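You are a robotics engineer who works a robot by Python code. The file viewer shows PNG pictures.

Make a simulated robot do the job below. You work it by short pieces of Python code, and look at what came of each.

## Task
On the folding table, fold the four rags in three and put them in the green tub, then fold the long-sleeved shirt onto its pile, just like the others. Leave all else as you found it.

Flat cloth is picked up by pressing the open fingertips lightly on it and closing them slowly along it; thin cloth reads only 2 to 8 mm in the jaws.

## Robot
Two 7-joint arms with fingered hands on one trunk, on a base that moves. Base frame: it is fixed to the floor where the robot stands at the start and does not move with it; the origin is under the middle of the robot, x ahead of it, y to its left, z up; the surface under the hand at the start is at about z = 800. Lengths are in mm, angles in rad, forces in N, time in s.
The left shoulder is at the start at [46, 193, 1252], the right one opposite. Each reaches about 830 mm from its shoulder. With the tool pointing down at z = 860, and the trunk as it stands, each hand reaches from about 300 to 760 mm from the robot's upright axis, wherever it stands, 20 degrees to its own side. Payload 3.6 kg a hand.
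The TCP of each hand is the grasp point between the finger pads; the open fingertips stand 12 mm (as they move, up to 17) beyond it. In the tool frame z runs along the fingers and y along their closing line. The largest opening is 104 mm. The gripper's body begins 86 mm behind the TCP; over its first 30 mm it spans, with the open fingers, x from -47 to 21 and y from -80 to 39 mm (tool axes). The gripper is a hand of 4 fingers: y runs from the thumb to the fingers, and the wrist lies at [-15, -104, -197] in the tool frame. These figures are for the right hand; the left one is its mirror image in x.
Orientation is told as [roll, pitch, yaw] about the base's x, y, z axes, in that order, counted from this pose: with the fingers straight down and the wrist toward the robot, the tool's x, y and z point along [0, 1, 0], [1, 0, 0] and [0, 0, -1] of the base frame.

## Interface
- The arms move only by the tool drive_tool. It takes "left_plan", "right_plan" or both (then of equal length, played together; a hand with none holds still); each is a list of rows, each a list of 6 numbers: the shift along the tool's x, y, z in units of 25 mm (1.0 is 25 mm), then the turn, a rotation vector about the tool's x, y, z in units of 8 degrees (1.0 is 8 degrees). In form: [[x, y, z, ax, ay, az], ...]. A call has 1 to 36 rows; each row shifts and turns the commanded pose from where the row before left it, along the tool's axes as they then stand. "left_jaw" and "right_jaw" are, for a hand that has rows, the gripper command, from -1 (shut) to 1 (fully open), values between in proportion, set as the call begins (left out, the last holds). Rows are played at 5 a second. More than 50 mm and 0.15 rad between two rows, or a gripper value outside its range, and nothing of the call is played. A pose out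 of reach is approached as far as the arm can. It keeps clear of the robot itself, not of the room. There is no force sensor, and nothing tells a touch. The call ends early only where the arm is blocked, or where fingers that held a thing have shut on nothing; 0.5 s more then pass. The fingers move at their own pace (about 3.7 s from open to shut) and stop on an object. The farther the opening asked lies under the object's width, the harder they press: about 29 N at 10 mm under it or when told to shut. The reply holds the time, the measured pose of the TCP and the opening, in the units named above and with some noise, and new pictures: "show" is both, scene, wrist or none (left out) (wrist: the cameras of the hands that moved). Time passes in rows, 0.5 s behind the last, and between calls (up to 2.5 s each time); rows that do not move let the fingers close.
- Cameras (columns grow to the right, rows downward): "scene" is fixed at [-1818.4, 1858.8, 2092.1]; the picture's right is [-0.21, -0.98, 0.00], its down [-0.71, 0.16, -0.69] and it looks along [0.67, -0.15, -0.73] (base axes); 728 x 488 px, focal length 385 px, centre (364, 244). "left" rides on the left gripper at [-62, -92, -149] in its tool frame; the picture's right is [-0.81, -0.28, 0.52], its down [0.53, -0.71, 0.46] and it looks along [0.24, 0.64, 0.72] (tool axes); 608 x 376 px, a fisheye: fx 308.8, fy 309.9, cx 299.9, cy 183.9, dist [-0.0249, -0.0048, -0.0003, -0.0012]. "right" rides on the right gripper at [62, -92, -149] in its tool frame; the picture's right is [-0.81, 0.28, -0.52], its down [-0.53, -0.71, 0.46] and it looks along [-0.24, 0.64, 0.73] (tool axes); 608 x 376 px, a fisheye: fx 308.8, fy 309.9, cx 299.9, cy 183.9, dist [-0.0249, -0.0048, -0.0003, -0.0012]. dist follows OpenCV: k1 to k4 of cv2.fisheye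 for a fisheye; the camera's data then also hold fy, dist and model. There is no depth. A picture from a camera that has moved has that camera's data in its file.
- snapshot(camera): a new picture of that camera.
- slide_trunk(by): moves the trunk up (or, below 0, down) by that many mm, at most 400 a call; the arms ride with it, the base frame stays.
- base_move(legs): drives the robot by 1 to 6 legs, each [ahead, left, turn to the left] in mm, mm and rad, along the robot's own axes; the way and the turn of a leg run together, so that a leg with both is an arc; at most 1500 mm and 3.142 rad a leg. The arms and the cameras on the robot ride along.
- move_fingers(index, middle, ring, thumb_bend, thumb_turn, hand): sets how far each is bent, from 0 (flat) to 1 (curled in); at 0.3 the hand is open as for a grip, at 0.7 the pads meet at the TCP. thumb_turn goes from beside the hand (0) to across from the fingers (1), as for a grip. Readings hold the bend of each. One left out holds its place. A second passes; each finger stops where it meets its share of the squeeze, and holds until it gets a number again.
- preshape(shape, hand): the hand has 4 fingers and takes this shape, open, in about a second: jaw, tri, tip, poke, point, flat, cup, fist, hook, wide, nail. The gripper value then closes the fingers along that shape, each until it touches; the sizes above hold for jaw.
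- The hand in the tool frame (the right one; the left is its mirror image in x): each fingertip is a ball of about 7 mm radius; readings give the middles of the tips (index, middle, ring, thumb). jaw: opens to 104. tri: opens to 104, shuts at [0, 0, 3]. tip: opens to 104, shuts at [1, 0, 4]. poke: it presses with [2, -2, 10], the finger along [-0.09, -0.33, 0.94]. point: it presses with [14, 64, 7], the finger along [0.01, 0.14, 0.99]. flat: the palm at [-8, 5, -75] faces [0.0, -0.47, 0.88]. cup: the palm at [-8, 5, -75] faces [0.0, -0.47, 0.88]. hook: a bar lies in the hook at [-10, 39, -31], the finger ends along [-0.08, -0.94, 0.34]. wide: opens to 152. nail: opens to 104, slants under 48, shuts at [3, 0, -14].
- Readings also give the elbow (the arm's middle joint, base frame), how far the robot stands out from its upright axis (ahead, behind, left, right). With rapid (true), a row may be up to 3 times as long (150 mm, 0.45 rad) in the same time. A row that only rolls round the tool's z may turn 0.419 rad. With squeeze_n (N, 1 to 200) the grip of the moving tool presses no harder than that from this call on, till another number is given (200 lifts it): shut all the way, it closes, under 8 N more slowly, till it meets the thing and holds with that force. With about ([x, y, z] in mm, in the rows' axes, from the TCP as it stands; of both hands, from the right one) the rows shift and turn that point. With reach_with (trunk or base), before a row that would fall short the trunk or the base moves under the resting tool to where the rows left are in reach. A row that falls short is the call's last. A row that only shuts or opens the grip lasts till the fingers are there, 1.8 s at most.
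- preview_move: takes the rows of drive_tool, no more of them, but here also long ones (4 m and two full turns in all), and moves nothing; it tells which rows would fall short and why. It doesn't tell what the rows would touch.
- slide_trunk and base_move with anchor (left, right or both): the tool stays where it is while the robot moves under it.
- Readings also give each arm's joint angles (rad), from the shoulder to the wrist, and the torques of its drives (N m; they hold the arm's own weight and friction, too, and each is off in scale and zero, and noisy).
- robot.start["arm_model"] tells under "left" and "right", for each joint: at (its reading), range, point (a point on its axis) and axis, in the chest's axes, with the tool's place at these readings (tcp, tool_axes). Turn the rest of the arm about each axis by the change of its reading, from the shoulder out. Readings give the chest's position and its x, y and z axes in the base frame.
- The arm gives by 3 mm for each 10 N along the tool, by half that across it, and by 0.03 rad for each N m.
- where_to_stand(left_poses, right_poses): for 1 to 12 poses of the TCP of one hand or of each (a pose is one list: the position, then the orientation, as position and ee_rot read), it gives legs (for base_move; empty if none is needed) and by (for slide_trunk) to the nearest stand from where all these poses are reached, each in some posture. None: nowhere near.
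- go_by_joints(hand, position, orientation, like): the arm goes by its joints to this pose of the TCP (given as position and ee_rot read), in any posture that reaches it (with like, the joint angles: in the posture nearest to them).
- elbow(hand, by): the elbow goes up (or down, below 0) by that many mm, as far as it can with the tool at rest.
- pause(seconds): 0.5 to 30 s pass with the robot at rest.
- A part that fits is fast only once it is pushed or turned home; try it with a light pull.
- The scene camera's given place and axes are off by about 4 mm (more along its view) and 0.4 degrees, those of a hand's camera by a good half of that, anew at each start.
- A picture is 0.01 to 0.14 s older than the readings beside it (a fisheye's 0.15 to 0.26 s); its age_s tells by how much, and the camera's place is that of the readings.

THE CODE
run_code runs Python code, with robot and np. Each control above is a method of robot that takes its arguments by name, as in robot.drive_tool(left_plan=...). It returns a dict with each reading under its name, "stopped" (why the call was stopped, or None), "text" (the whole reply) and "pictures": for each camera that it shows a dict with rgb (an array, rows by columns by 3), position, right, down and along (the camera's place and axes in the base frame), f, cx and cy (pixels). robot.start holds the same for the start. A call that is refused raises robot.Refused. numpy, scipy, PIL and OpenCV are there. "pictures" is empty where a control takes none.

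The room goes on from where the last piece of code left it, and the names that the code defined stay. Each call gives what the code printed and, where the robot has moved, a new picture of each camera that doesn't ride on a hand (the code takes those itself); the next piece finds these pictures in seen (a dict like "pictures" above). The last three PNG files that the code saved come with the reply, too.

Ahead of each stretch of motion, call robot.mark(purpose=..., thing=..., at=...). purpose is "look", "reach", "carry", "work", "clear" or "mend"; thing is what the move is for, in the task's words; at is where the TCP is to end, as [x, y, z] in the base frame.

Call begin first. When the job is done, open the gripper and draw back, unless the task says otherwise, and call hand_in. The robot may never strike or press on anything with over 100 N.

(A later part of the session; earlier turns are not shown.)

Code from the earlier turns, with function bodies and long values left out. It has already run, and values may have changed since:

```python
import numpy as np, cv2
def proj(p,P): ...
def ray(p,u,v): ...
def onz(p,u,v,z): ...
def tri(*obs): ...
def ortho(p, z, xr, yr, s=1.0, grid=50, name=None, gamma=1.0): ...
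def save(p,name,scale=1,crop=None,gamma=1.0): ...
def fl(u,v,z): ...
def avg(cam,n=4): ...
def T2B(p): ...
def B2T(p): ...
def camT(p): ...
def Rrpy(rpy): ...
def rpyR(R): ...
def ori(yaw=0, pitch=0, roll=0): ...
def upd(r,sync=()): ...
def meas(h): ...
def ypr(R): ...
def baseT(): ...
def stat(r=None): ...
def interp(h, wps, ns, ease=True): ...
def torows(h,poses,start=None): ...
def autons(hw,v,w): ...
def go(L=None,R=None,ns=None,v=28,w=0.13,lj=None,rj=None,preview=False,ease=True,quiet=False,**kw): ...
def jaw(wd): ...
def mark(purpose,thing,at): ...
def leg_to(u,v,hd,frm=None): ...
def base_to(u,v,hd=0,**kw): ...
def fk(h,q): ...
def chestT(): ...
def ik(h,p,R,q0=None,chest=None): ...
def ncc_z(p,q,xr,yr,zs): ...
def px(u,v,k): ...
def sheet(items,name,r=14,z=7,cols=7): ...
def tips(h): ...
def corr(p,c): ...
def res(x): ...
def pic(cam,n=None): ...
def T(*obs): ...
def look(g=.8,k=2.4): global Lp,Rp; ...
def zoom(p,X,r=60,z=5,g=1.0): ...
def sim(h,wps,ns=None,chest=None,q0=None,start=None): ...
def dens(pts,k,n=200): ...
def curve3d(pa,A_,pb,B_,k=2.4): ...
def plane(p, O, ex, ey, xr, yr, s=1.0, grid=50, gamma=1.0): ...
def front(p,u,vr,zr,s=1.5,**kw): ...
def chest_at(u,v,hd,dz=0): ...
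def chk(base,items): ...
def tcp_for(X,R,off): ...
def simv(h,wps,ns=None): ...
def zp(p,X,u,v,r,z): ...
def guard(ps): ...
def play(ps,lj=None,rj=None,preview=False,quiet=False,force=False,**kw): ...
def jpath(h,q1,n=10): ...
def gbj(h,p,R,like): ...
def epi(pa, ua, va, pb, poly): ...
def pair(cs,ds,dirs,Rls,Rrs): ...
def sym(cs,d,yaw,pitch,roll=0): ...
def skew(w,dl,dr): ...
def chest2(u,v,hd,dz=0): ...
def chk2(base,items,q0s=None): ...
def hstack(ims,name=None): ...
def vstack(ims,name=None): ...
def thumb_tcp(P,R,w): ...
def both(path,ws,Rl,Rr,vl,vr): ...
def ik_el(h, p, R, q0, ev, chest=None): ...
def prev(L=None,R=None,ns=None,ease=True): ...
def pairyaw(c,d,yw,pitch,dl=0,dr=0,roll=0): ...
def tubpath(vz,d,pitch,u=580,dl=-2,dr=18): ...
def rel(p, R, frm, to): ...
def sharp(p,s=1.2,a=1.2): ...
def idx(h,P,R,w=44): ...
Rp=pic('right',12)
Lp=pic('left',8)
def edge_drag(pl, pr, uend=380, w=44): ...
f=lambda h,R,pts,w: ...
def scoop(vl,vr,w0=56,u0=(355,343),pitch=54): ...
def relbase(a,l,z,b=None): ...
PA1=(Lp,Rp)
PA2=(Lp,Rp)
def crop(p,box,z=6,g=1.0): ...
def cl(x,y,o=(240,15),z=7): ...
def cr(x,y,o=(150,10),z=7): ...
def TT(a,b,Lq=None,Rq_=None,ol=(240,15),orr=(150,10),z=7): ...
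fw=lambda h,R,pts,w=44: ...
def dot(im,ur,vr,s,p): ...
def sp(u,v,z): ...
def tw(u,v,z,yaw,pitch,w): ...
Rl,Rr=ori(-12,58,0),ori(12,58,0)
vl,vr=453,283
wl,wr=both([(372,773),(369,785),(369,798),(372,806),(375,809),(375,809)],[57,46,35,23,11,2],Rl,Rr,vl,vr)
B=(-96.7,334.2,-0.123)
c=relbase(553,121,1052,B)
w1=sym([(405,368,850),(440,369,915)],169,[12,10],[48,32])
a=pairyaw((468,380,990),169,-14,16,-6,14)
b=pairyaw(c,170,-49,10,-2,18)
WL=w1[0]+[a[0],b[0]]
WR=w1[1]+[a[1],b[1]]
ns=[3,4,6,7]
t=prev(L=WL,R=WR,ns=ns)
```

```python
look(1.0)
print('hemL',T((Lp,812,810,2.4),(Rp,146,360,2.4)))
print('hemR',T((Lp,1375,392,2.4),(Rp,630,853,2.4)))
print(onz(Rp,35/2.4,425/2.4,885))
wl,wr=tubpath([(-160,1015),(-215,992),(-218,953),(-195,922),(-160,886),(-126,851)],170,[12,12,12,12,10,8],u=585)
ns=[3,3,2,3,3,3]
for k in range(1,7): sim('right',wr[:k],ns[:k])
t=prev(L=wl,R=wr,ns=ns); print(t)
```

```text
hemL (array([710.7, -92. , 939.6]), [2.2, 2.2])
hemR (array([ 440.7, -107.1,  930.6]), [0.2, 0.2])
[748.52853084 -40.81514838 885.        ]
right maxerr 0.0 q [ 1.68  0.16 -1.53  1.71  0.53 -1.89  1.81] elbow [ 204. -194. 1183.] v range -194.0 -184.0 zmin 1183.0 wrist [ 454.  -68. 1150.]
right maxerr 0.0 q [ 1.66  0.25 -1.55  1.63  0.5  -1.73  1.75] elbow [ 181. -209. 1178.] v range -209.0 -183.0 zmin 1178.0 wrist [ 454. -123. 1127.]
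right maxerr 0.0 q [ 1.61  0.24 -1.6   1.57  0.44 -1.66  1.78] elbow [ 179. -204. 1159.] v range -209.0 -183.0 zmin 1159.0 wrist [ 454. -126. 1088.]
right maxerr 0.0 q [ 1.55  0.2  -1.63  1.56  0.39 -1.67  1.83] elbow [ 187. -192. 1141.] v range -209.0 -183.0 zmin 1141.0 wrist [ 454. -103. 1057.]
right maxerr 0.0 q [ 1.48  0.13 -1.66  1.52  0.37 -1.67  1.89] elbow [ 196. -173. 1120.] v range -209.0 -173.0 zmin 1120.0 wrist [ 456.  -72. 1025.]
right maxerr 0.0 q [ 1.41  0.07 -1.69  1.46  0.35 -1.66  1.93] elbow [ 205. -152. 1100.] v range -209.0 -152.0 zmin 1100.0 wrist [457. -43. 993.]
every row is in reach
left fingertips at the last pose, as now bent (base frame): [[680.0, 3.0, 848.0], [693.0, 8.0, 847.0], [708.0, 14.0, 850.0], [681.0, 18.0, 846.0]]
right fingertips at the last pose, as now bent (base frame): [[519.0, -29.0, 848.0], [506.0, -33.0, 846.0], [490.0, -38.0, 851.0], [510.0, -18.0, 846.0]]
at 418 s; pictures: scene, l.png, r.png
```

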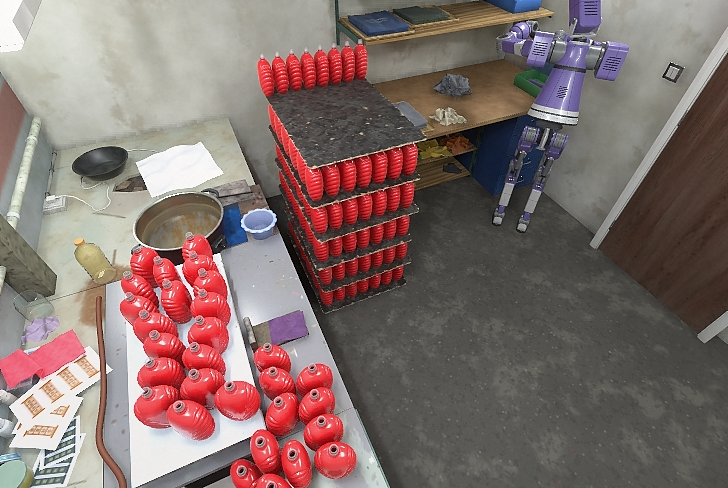

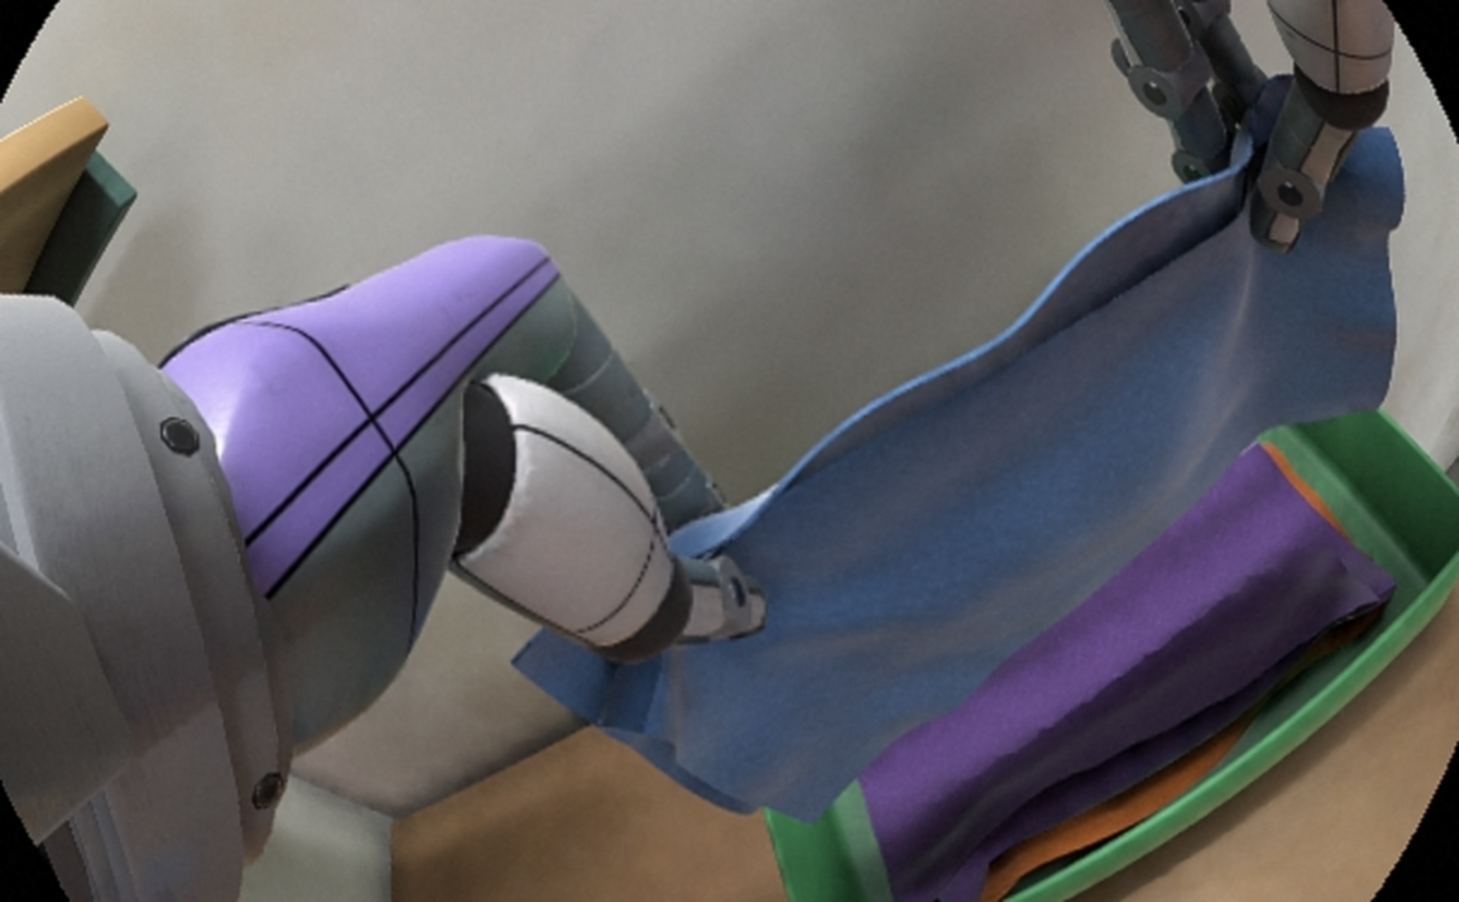

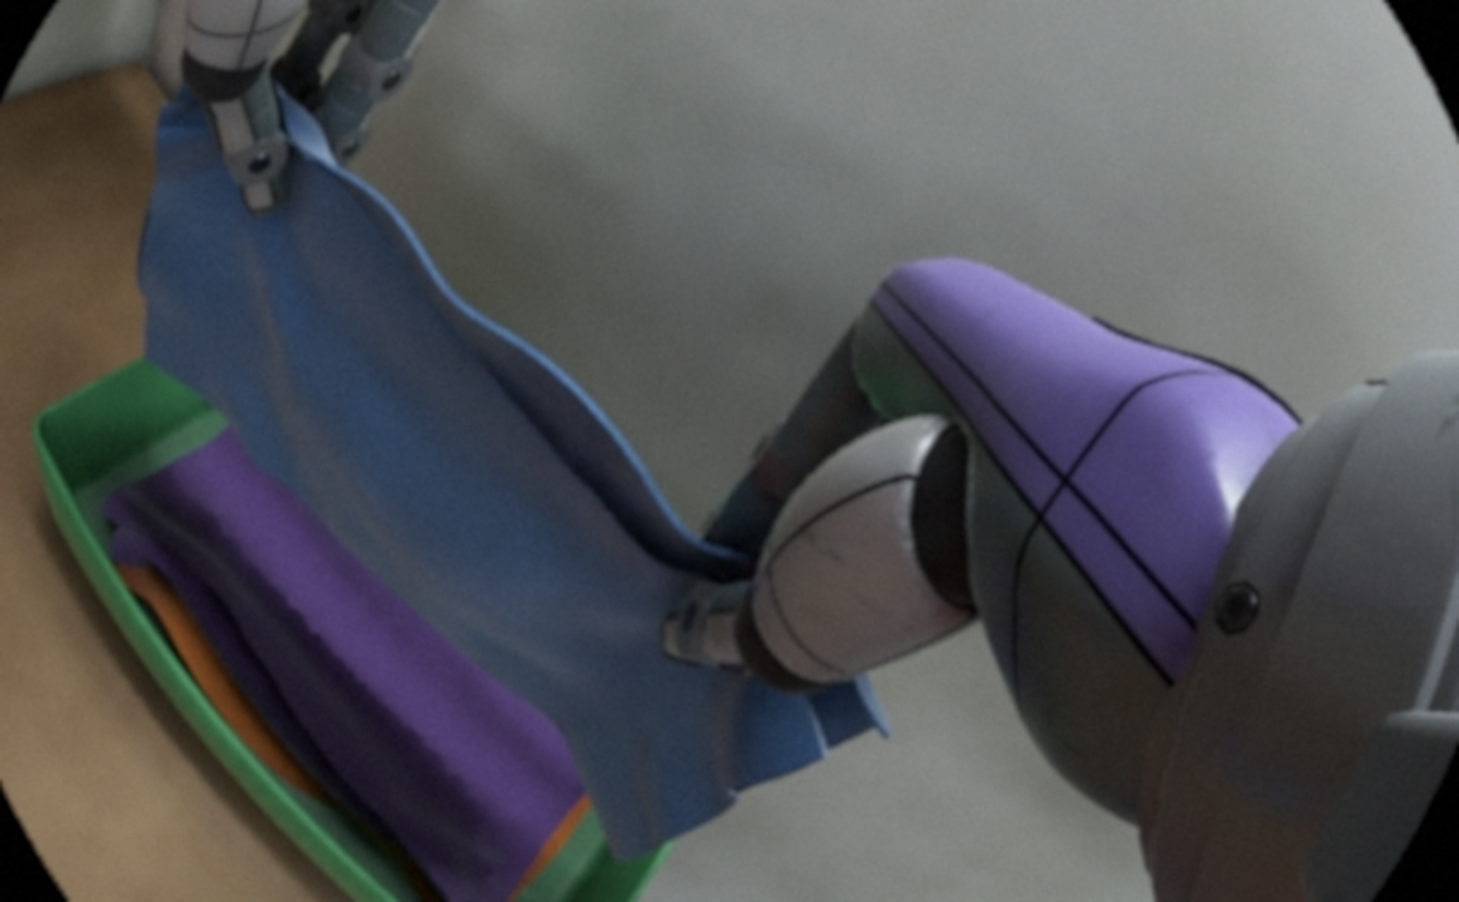

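```python
mark('carry','blue rag',(587,-122,852))
wl,wr=tubpath([(-150,1005)],170,[12],u=587)
go(L=wl,R=wr,ns=[3],quiet=True)
r=robot.elbow(hand='right',by=-120); upd(r); print(r['text'][:200]); stat()
wl,wr=tubpath([(-208,985),(-214,950),(-192,920),(-157,885),(-122,853)],170,[12,12,12,10,7],u=587)
ns=[3,2,3,3,3]
sim('right',wr,ns)
t=prev(L=wl,R=wr,ns=ns); print(t[:60])
if t.startswith('every'):
    go(L=wl,R=wr,ns=ns)
look(1.0)
```

```text
time_s: 420.0
left_position: [687.8, -15.2, 1004.5]
left_ee_rot: [0.0, -0.206, -1.408]
left_gripper_width: 0.0
left_shape: jaw
left_bend: [0.68, 0.71, 0.72, 0.7, 1.0]
left_fingertips: [[-1.7, 4.9, 3.3
left [ 671.5 -149.5 1004.5] ypr [-92.   11.8   0. ] err [-0.5  0.5 -0.5] w 0.0 elbow [ 596.  265. 1160.] q [ 1.47  0.74 -1.09  1.34  1.5  -0.85 -0.37]
right [ 503.4 -149.6 1005.8] ypr [-71.8  11.7   0.2] err [1.4 0.4 0.8] w 0.0 elbow [ 199. -142. 1083.] q [ 1.3   0.05 -1.14  1.7   0.03 -1.99  1.41]
t 420.0 base [128.708 207.012  -0.831] chest [ 144.  190. 1259.]
right maxerr 0.0 q [ 1.08  0.02 -1.25  1.45 -0.06 -1.71  1.56] elbow [ 175. -102. 1028.] v range -161.0 -102.0 zmin 1028.0 wrist [460. -41. 996.]
every row is in reach
left fingertips at the last pose, as n
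left [ 671.4 -121.9  852.4] ypr [-91.9   7.1   0. ] err [-0.6  0.1 -0.6] w 0.0 elbow [ 571.  260. 1102.] q [ 1.25  0.66 -1.1   1.13  1.51 -0.7  -0.61]
right [ 503.  -121.8  853.7] ypr [-71.9   6.9   0.2] err [1.  0.2 0.7] w 0.0 elbow [ 175.  -99. 1025.] q [ 1.06  0.02 -1.23  1.46 -0.08 -1.71  1.54]
t 423.5 base [128.708 207.012  -0.831] chest [ 144.  189. 1258.]
at 423 s; pictures: scene, l.png, r.png
```

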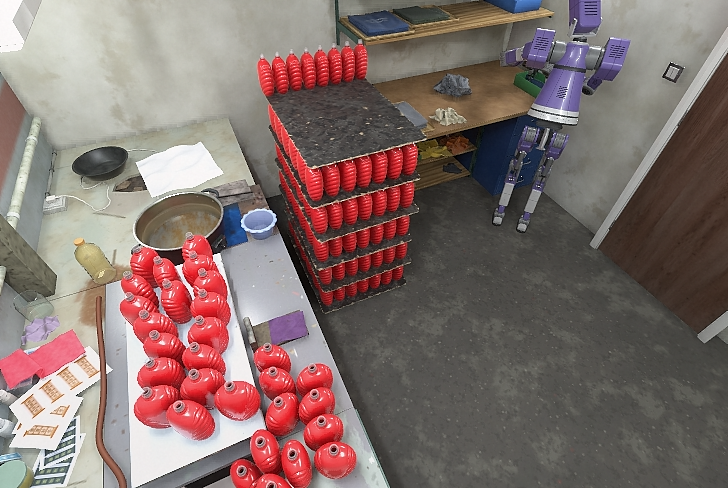

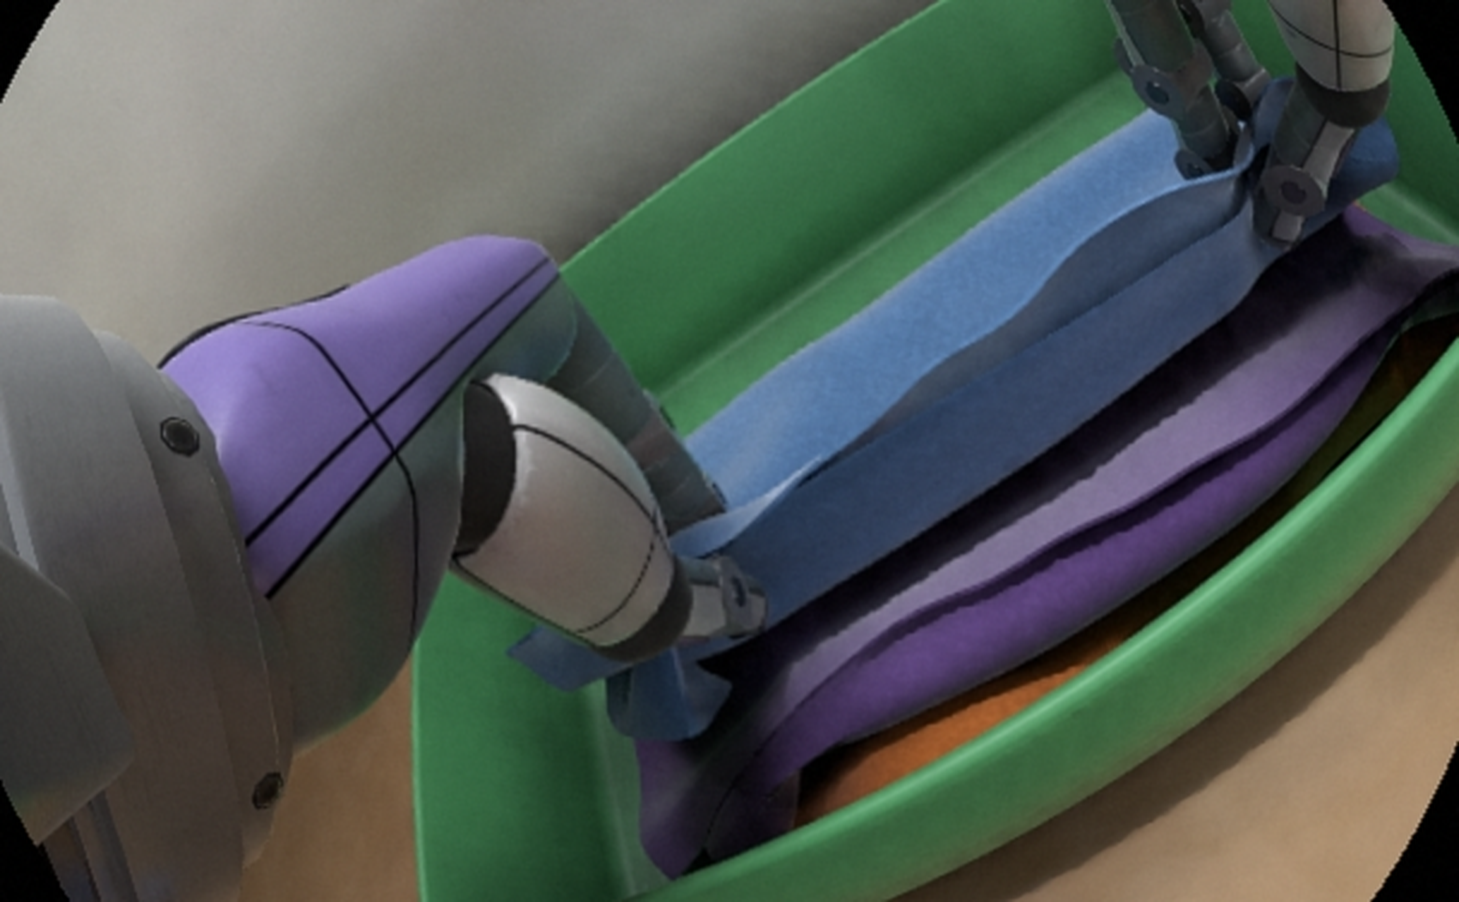

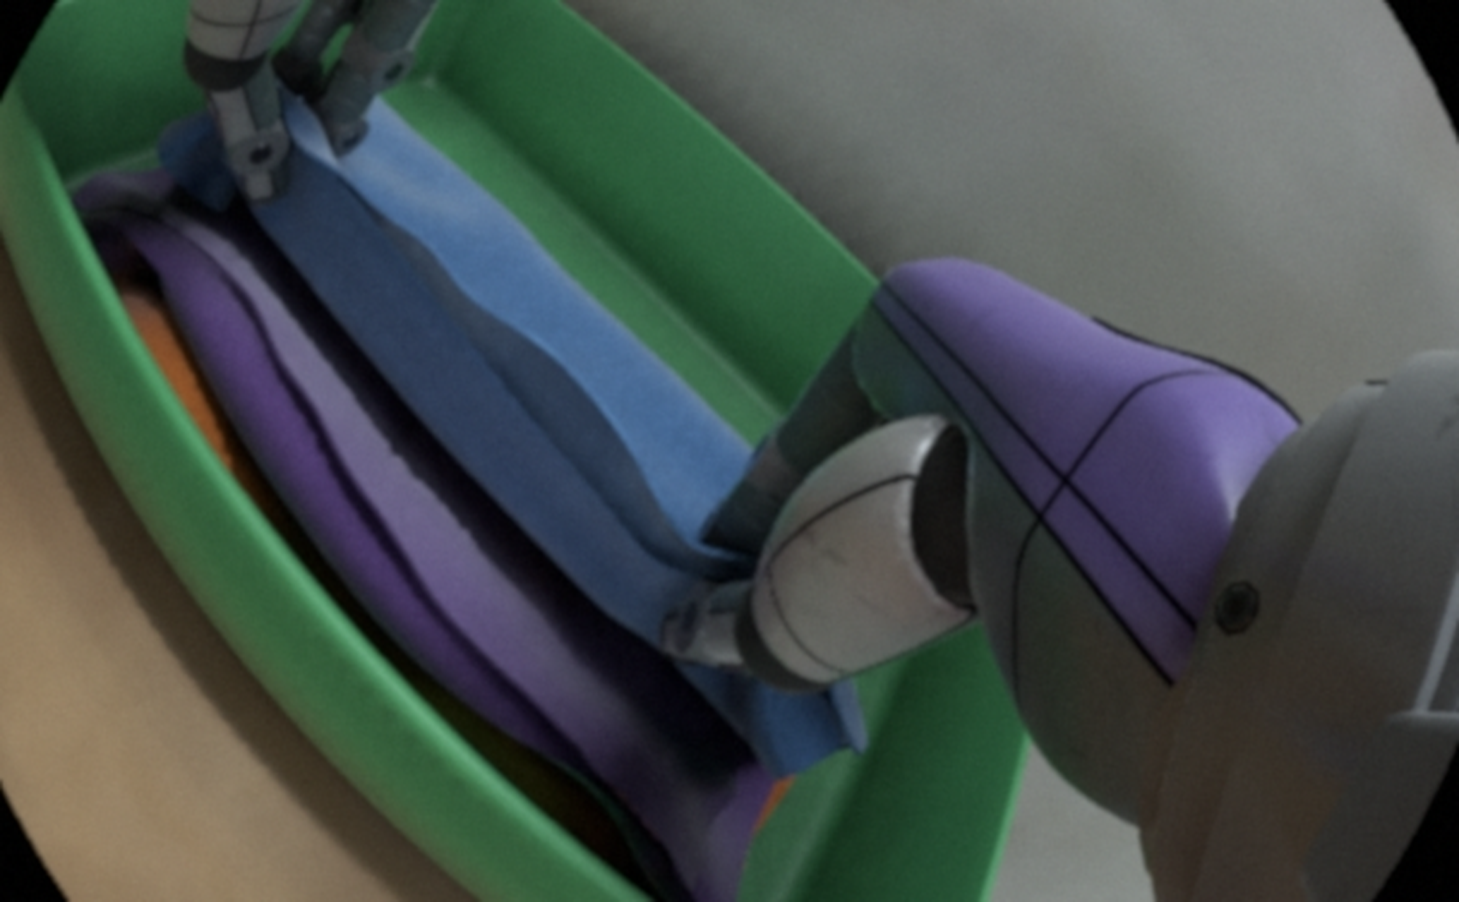

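```python
wl,wr=tubpath([(-103,850)],170,[2],u=587)
go(L=wl,R=wr,ns=[2],quiet=True)
mark('clear','blue rag',(587,-100,965))
wl,wr=tubpath([(-99,852),(-90,865),(-90,912),(-100,968)],170,[-2,-4,0,8],u=587)
ns=[4,3,3,3]
t=prev(L=wl,R=wr,ns=ns); print(t[:60])
go(L=wl,R=wr,ns=ns,lj=jaw(22),rj=jaw(22),ease=False)
look(1.0); PC3=(Lp,Rp)
```

```text
every row is in reach
left fingertips at the last pose, as n
left [672.2 -99.4 968.1] ypr [-91.9   8.    0.3] err [0.2 0.6 0.1] w 21.6 elbow [ 596.  304. 1152.] q [ 1.38  0.86 -1.09  1.44  1.48 -0.84 -0.36]
right [ 501.9 -100.1  968.1] ypr [-72.    7.9  -0.1] err [-0.1 -0.1  0.1] w 23.2 elbow [ 212. -139. 1094.] q [ 1.35  0.02 -1.33  1.67  0.21 -2.    1.65]
t 427.7 base [128.61  207.032  -0.831] chest [ 144.  190. 1259.]
at 428 s; pictures: scene, l.png, r.png
```

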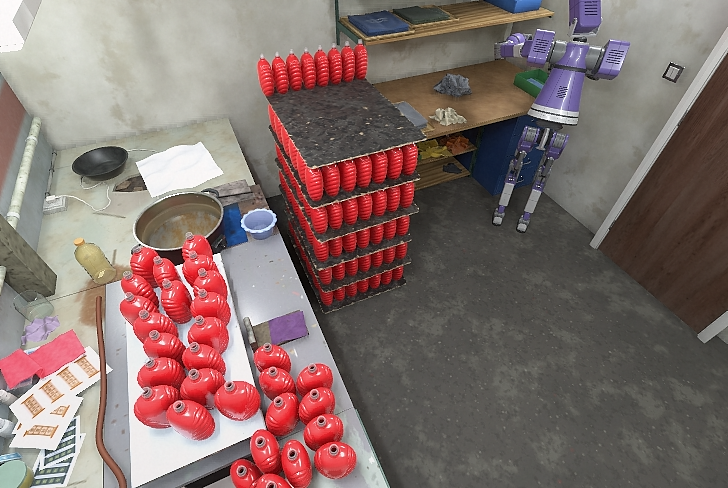

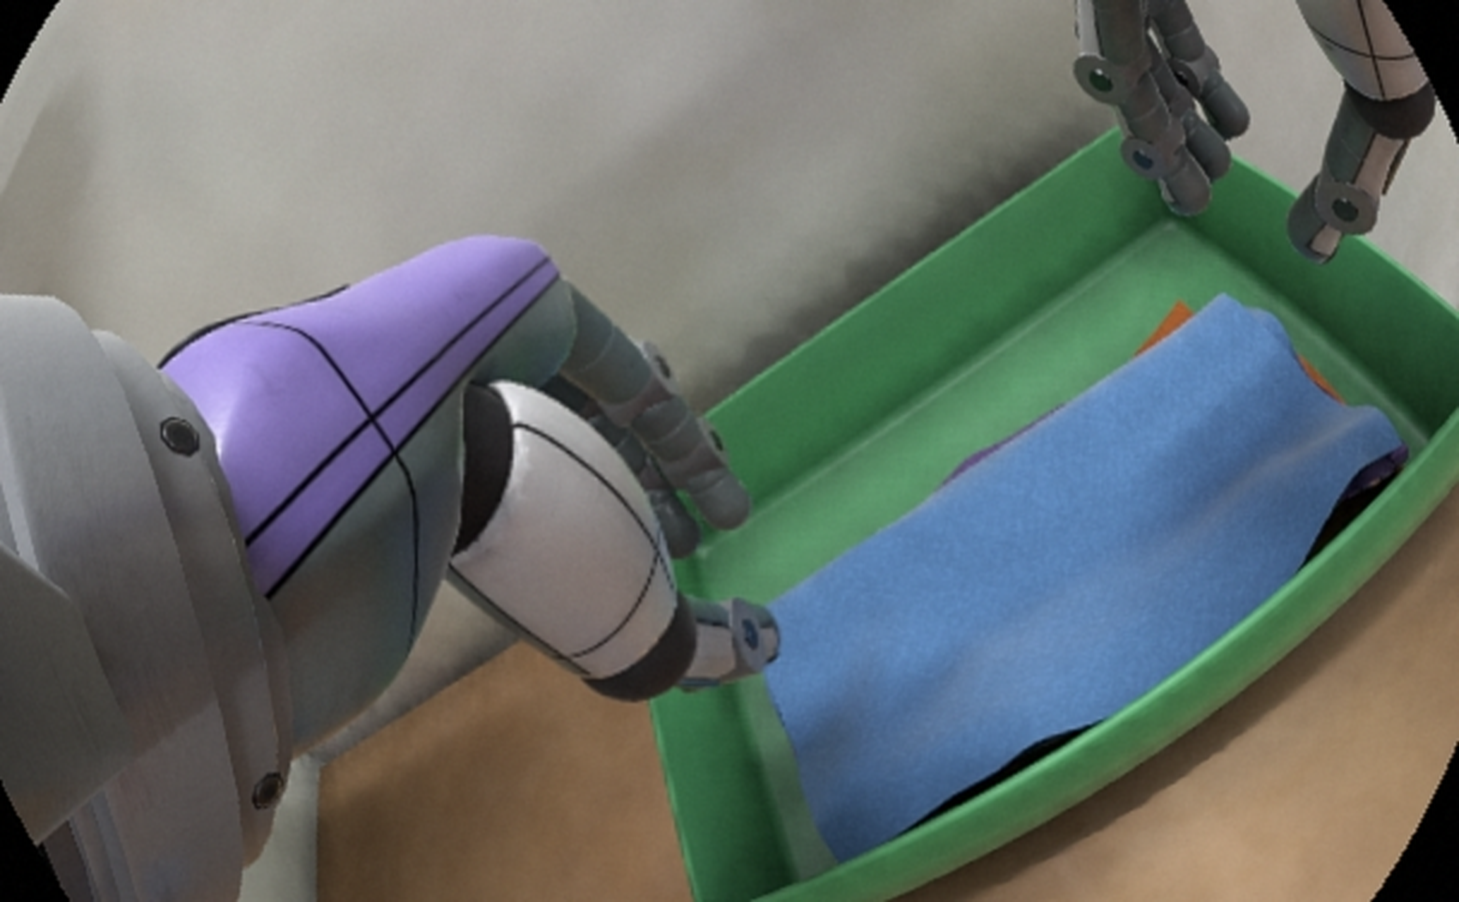

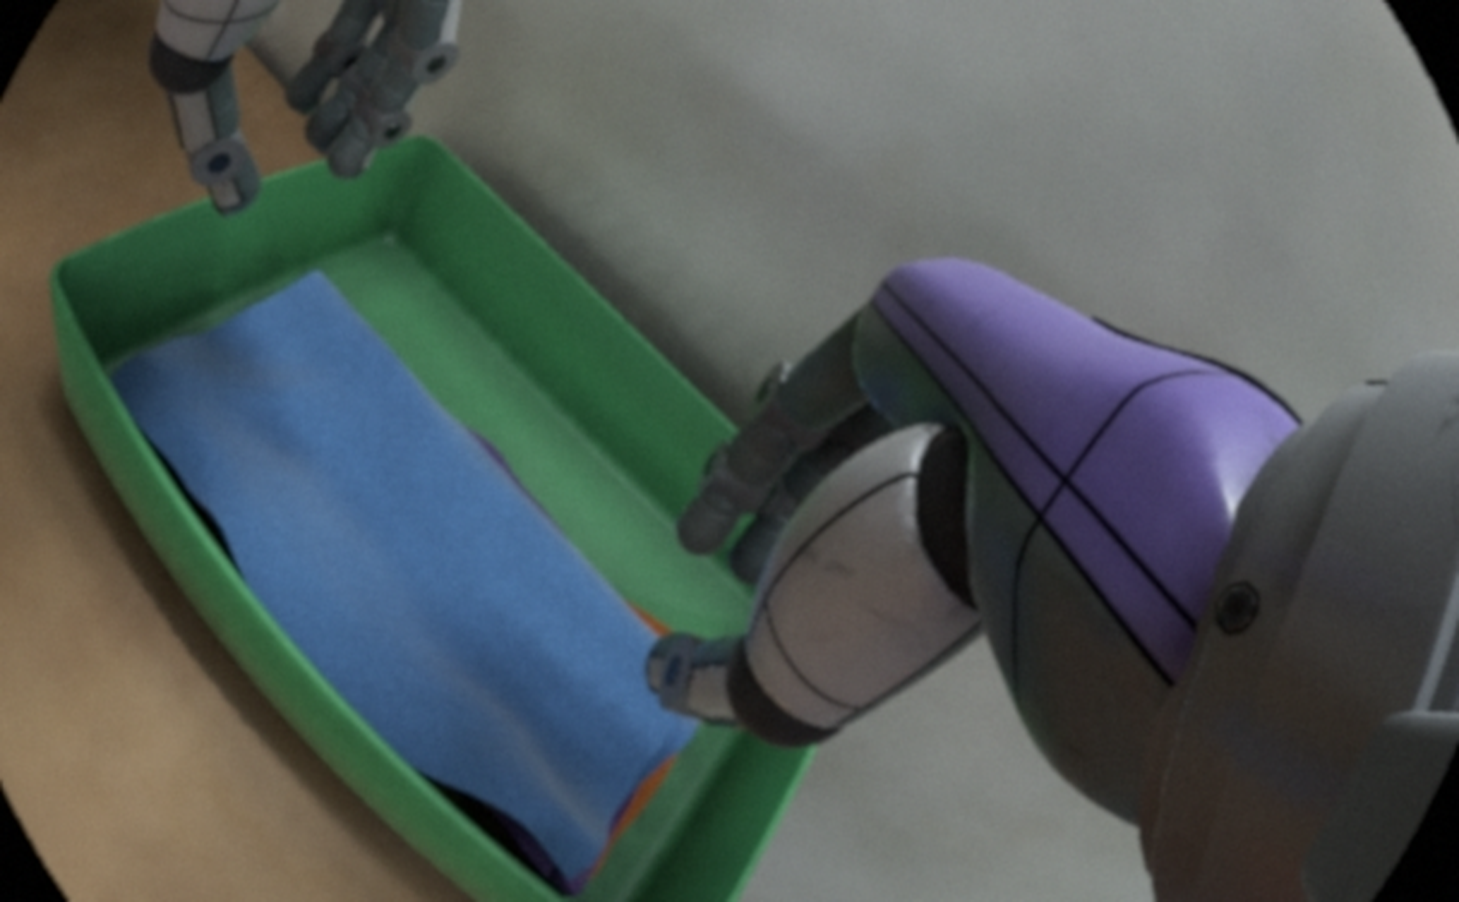

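```python
print('far',T((Lp,1226,293,2.4),(Rp,695,728,2.4)),'near',T((Lp,1405,445,2.4),(Rp,575,888,2.4)))
mark('reach','cream rag',(420,700,935))
base_to(-100,660,0)
WL=[(np.array([420,800,935.]),ori(-15,-3,6))]; WR=[(np.array([420,610,935.]),ori(12,-3,-6))]
t=prev(L=WL,R=WR,ns=[7]); print(t[:60]); sim('left',WL,[7]); sim('right',WR,[7])
if t.startswith('every'):
    go(L=WL,R=WR,ns=[7],lj=jaw(44),rj=jaw(44))
look(1.0); PD1=(Lp,Rp)
```

```text
far (array([ 433.8, -188.7,  803.1]), [9.9, 9.9]) near (array([445.6, -62.5, 833.7]), [0.2, 0.2])
left [496.3 866.5 968. ] ypr [-44.3   7.9   0.3] err [0. 0. 0.] w 21.6 elbow [ 147. 1083. 1152.] q [ 1.38  0.86 -1.09  1.44  1.48 -0.84 -0.36]
right [381.6 740.8 967.9] ypr [-24.5   7.8  -0.1] err [0. 0. 0.] w 23.2 elbow [ 214.  501. 1094.] q [ 1.35  0.02 -1.33  1.67  0.21 -2.    1.65]
t 431.4 base [-1.01365e+02  6.74894e+02 -1.00000e-03] chest [ -73.  671. 1259.]
every row is in reach
left fingertips at the last pose, as n
left maxerr 0.0 q [ 1.31  0.74 -1.18  1.88  0.66 -1.31  0.78] elbow [ 159. 1053. 1122.] v range 1053.0 1084.0 zmin 1122.0 wrist [ 359.  815. 1093.]
right maxerr 0.0 q [ 1.38  0.55 -1.28  1.82  0.6  -1.41  0.95] elbow [ 193.  340. 1119.] v range 340.0 485.0 zmin 1096.0 wrist [ 358.  598. 1093.]
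left [419.5 800.8 935.3] ypr [-14.7  -2.9   6.1] err [-0.5  0.8  0.3] w 42.4 elbow [ 160. 1055. 1126.] q [ 1.33  0.74 -1.21  1.88  0.67 -1.3   0.8 ]
right [419.7 610.6 935.3] ypr [12.1 -2.7 -6. ] err [-0.3  0.6  0.3] w 44.6 elbow [ 190.  341. 1118.] q [ 1.37  0.55 -1.27  1.82  0.59 -1.41  0.94]
t 433.3 base [-1.01620e+02  6.75148e+02 -1.00000e-03] chest [ -74.  672. 1259.]
at 433 s; pictures: scene, l.png, r.png
```

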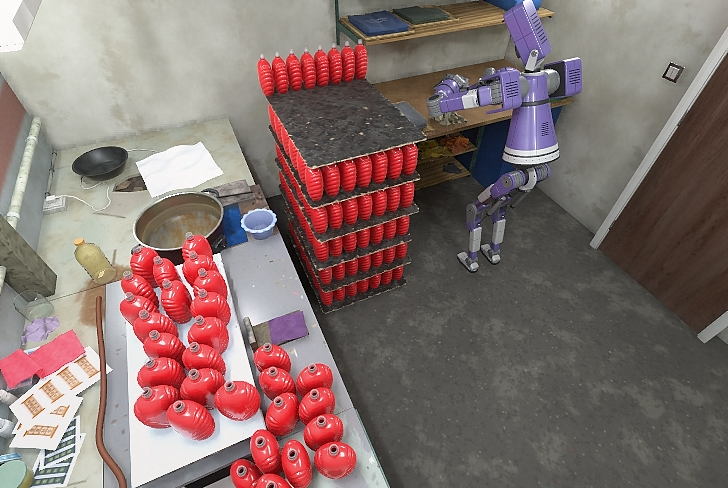

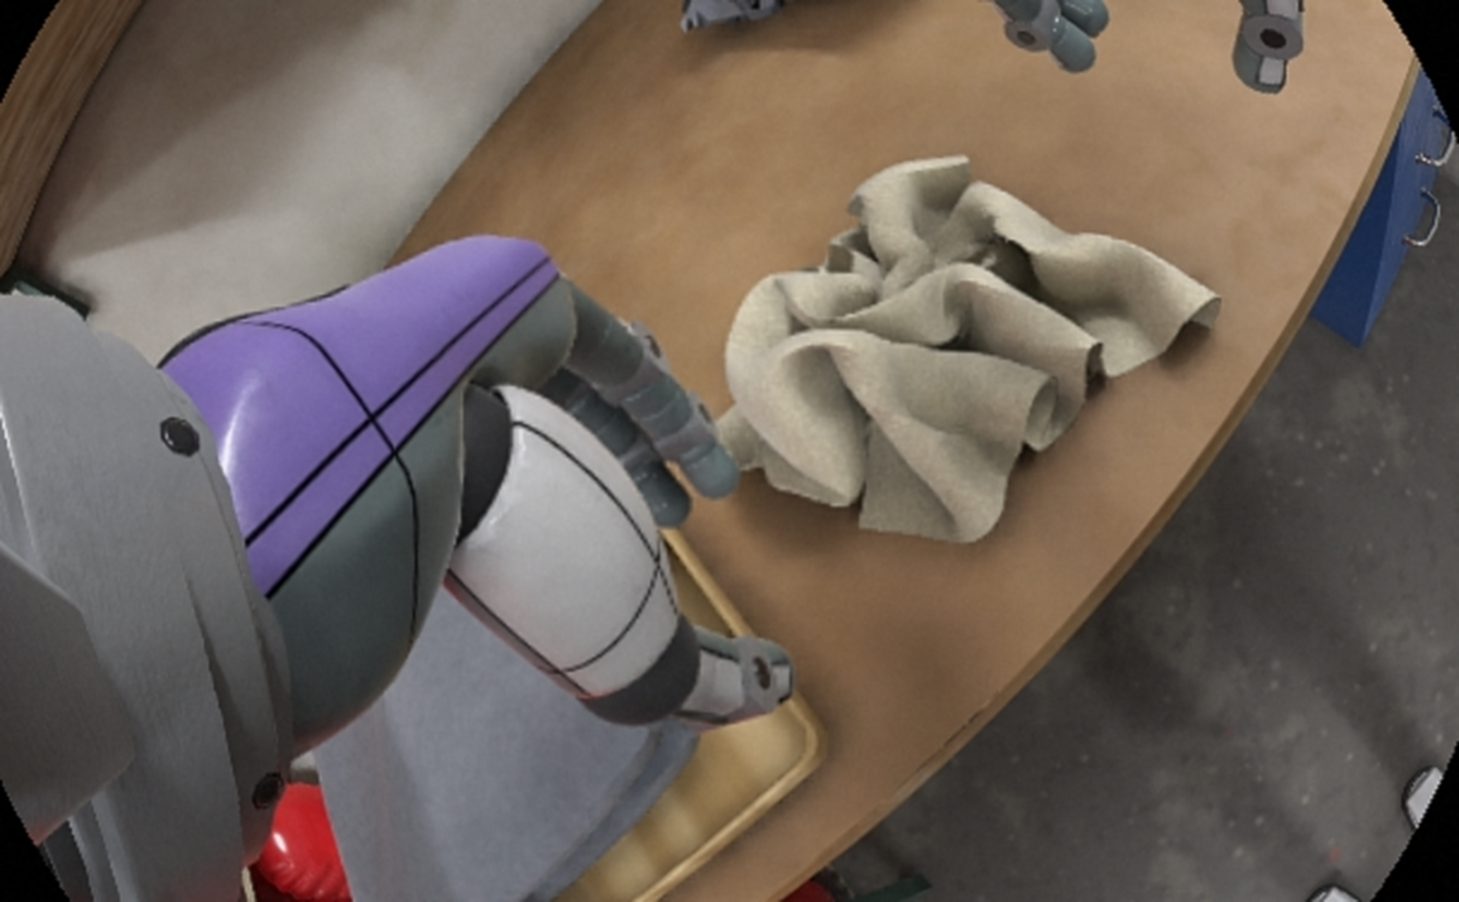

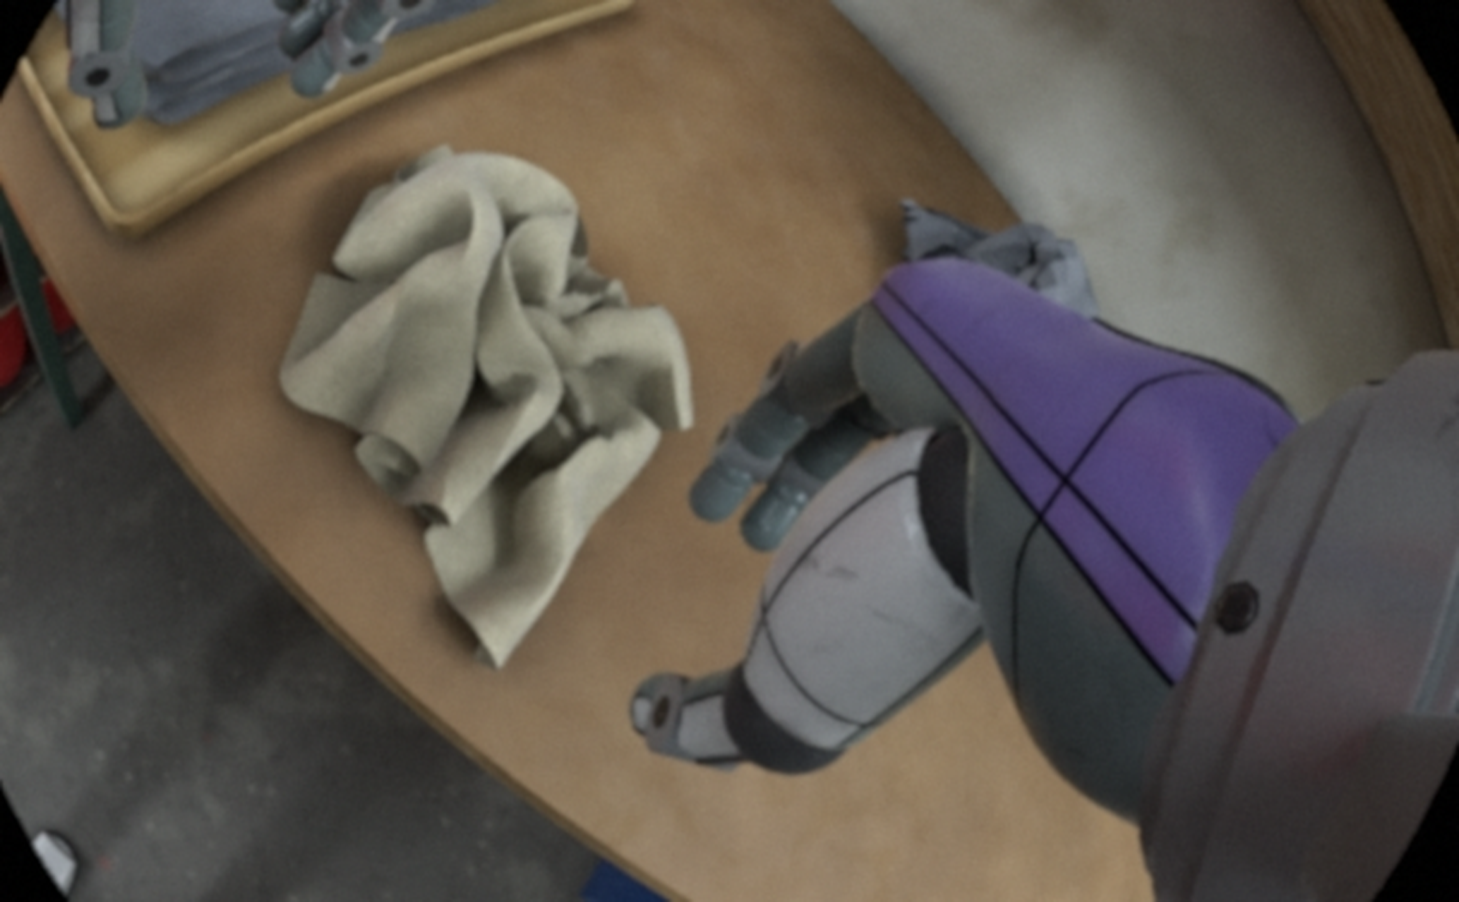

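```python
crop(Lp,(285,55,520,240),6,1).save('l.png'); crop(Rp,(105,50,300,290),5,.85).save('r.png')
a=ortho(Lp,815,(380,700),(560,880),2.2); b=ortho(Rp,815,(380,700),(560,880),2.2,gamma=.85)
hstack([a,b],'o.png')
```

```text
at 433 s; pictures: l.png, r.png, o.png
```

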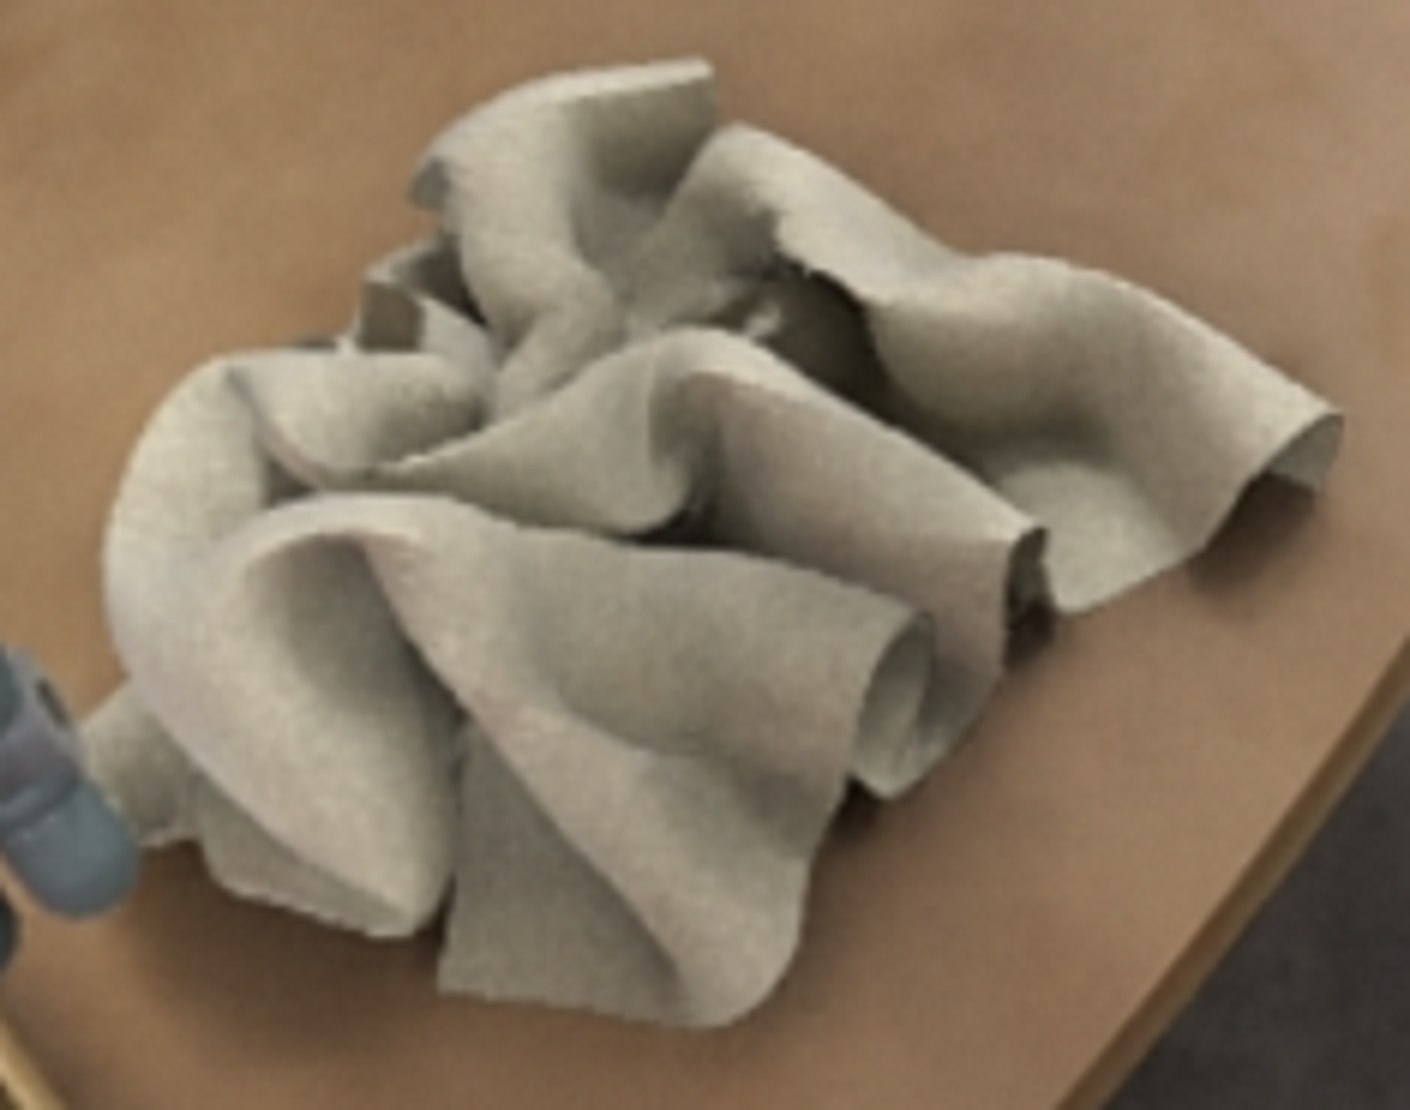

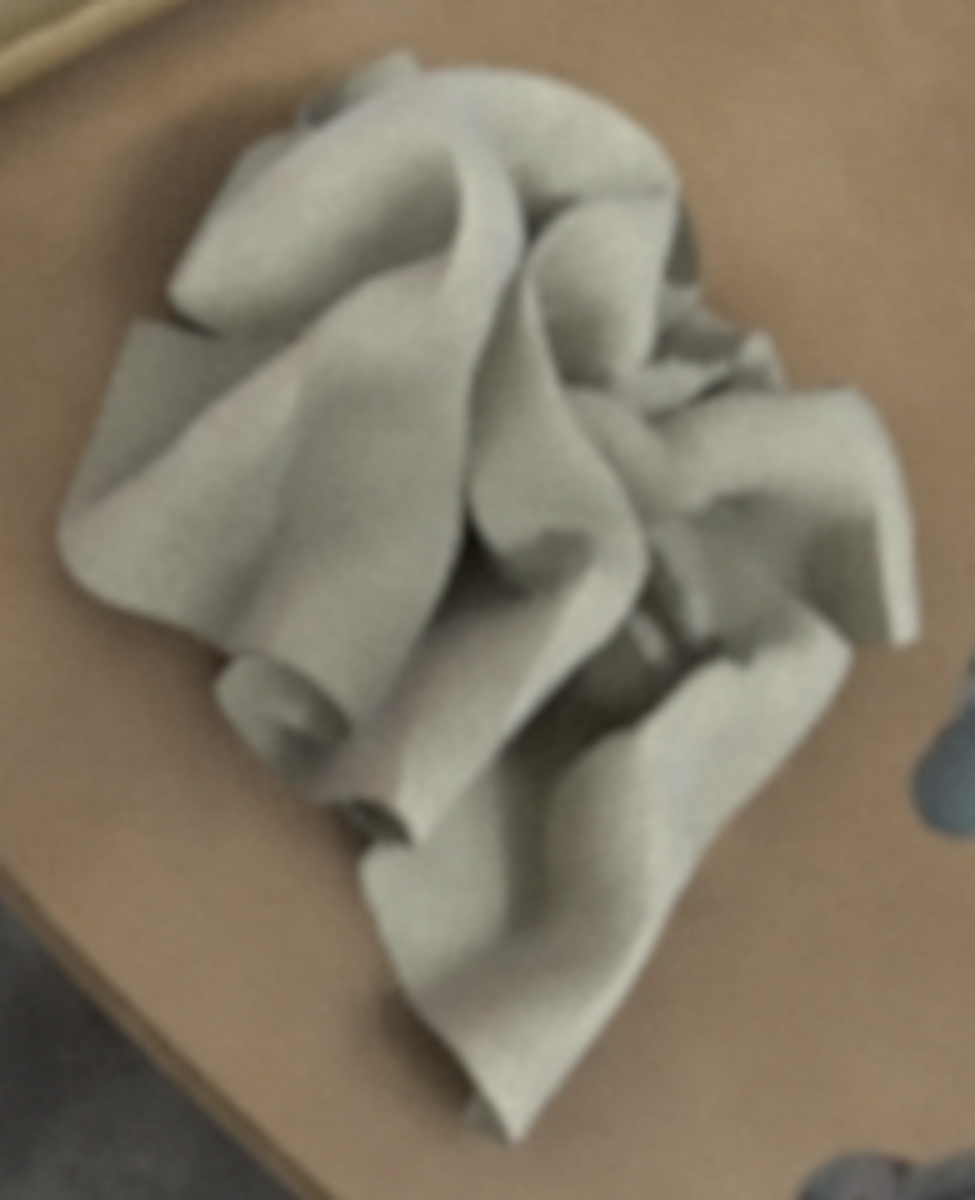

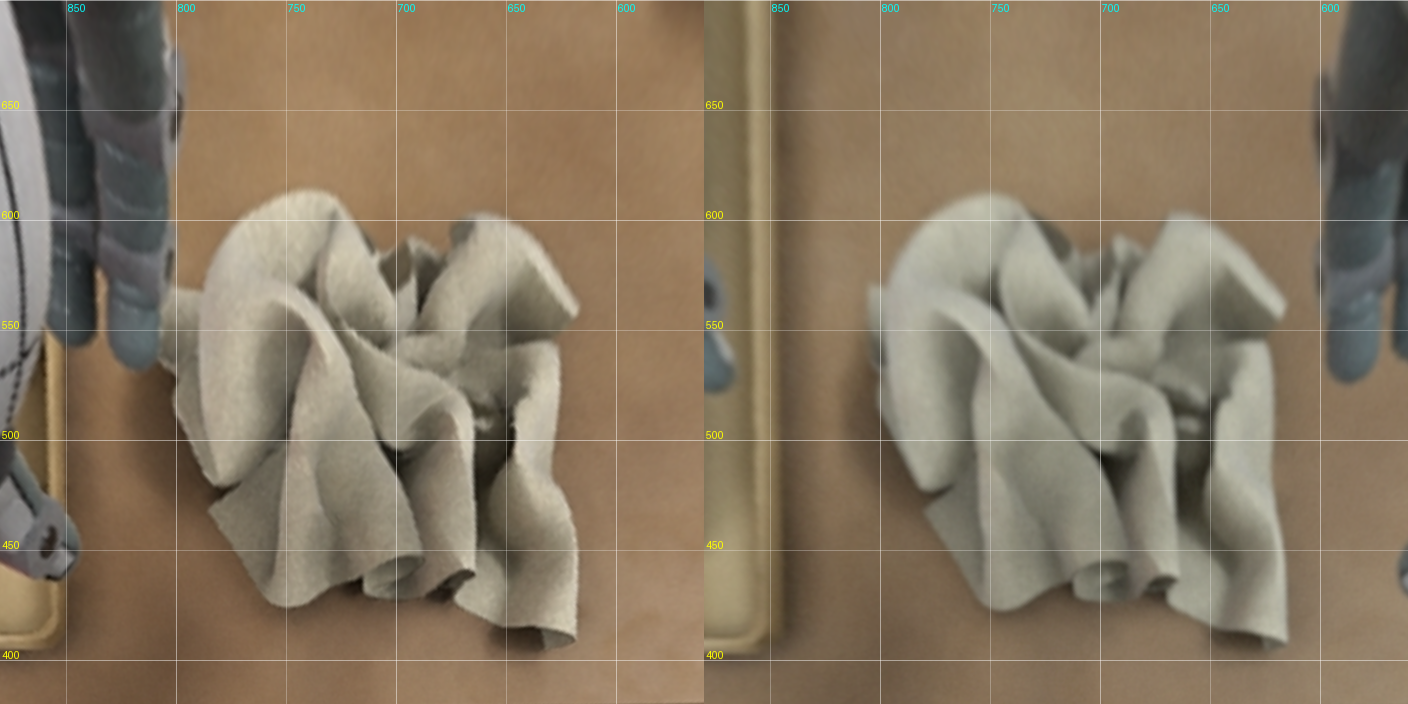

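```python
a=ortho(PA2[0],803,(380,700),(520,840),2.2); b=ortho(PA1[1],803,(380,700),(520,840),2.2,gamma=.85); c=ortho(PA2[1],803,(380,700),(520,840),2.2,gamma=.85)
hstack([a,b],'o.png')
def TT2(a,b): return T((Lp,285+(a[0]+.5)/6-.5,55+(a[1]+.5)/6-.5,1),(Rp,105+(b[0]+.5)/5-.5,50+(b[1]+.5)/5-.5,1))
for n,a,b in [('J',(440,992),(135,320)),('n1',(760,1010),(62,555)),('n2',(850,760),(240,650)),('l1',(915,605),(345,720)),('n3',(885,798),(215,690)),('l2',(1040,530),(412,840)),('n4',(1068,610),(362,865)),('l3',(1340,415),(517,1140)),('A',(1318,492),(468,1120)),('r1',(735,125),(848,650)),('r2',(710,62),(915,640)),('r3',(430,160),(850,392)),('valR',(610,230),(760,560)),('valA',(1090,520),(460,880))]:
    print(n,*TT2(a,b))
```

```text
J [478.4 788.3 795.3] [0.3, 0.3]
n1 [426.4 751.6 806.7] [0.0, 0.0]
n2 [439.2 713.3 814. ] [0.7, 0.7]
l1 [441.4 689.3 824.9] [1.6, 1.6]
n3 [435.1 712.8 801.9] [1.2, 1.2]
l2 [437.1 665.3 817.2] [0.9, 0.9]
n4 [432.4 668.7 800.3] [0.5, 0.5]
l3 [413.2 612.2 802.1] [0.4, 0.4]
A [414.6 619.  784.6] [0.3, 0.3]
r1 [546.9 624.9 810.4] [0.5, 0.5]
r2 [562.8 614.4 811.1] [0.9, 0.9]
r3 [592.9 667.4 822.2] [0.4, 0.4]
valR [562.2 653.3 796.1] [2.7, 2.7]
valA [443.1 652.6 798.3] [2.1, 2.1]
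at 433 s; pictures: o.png
```

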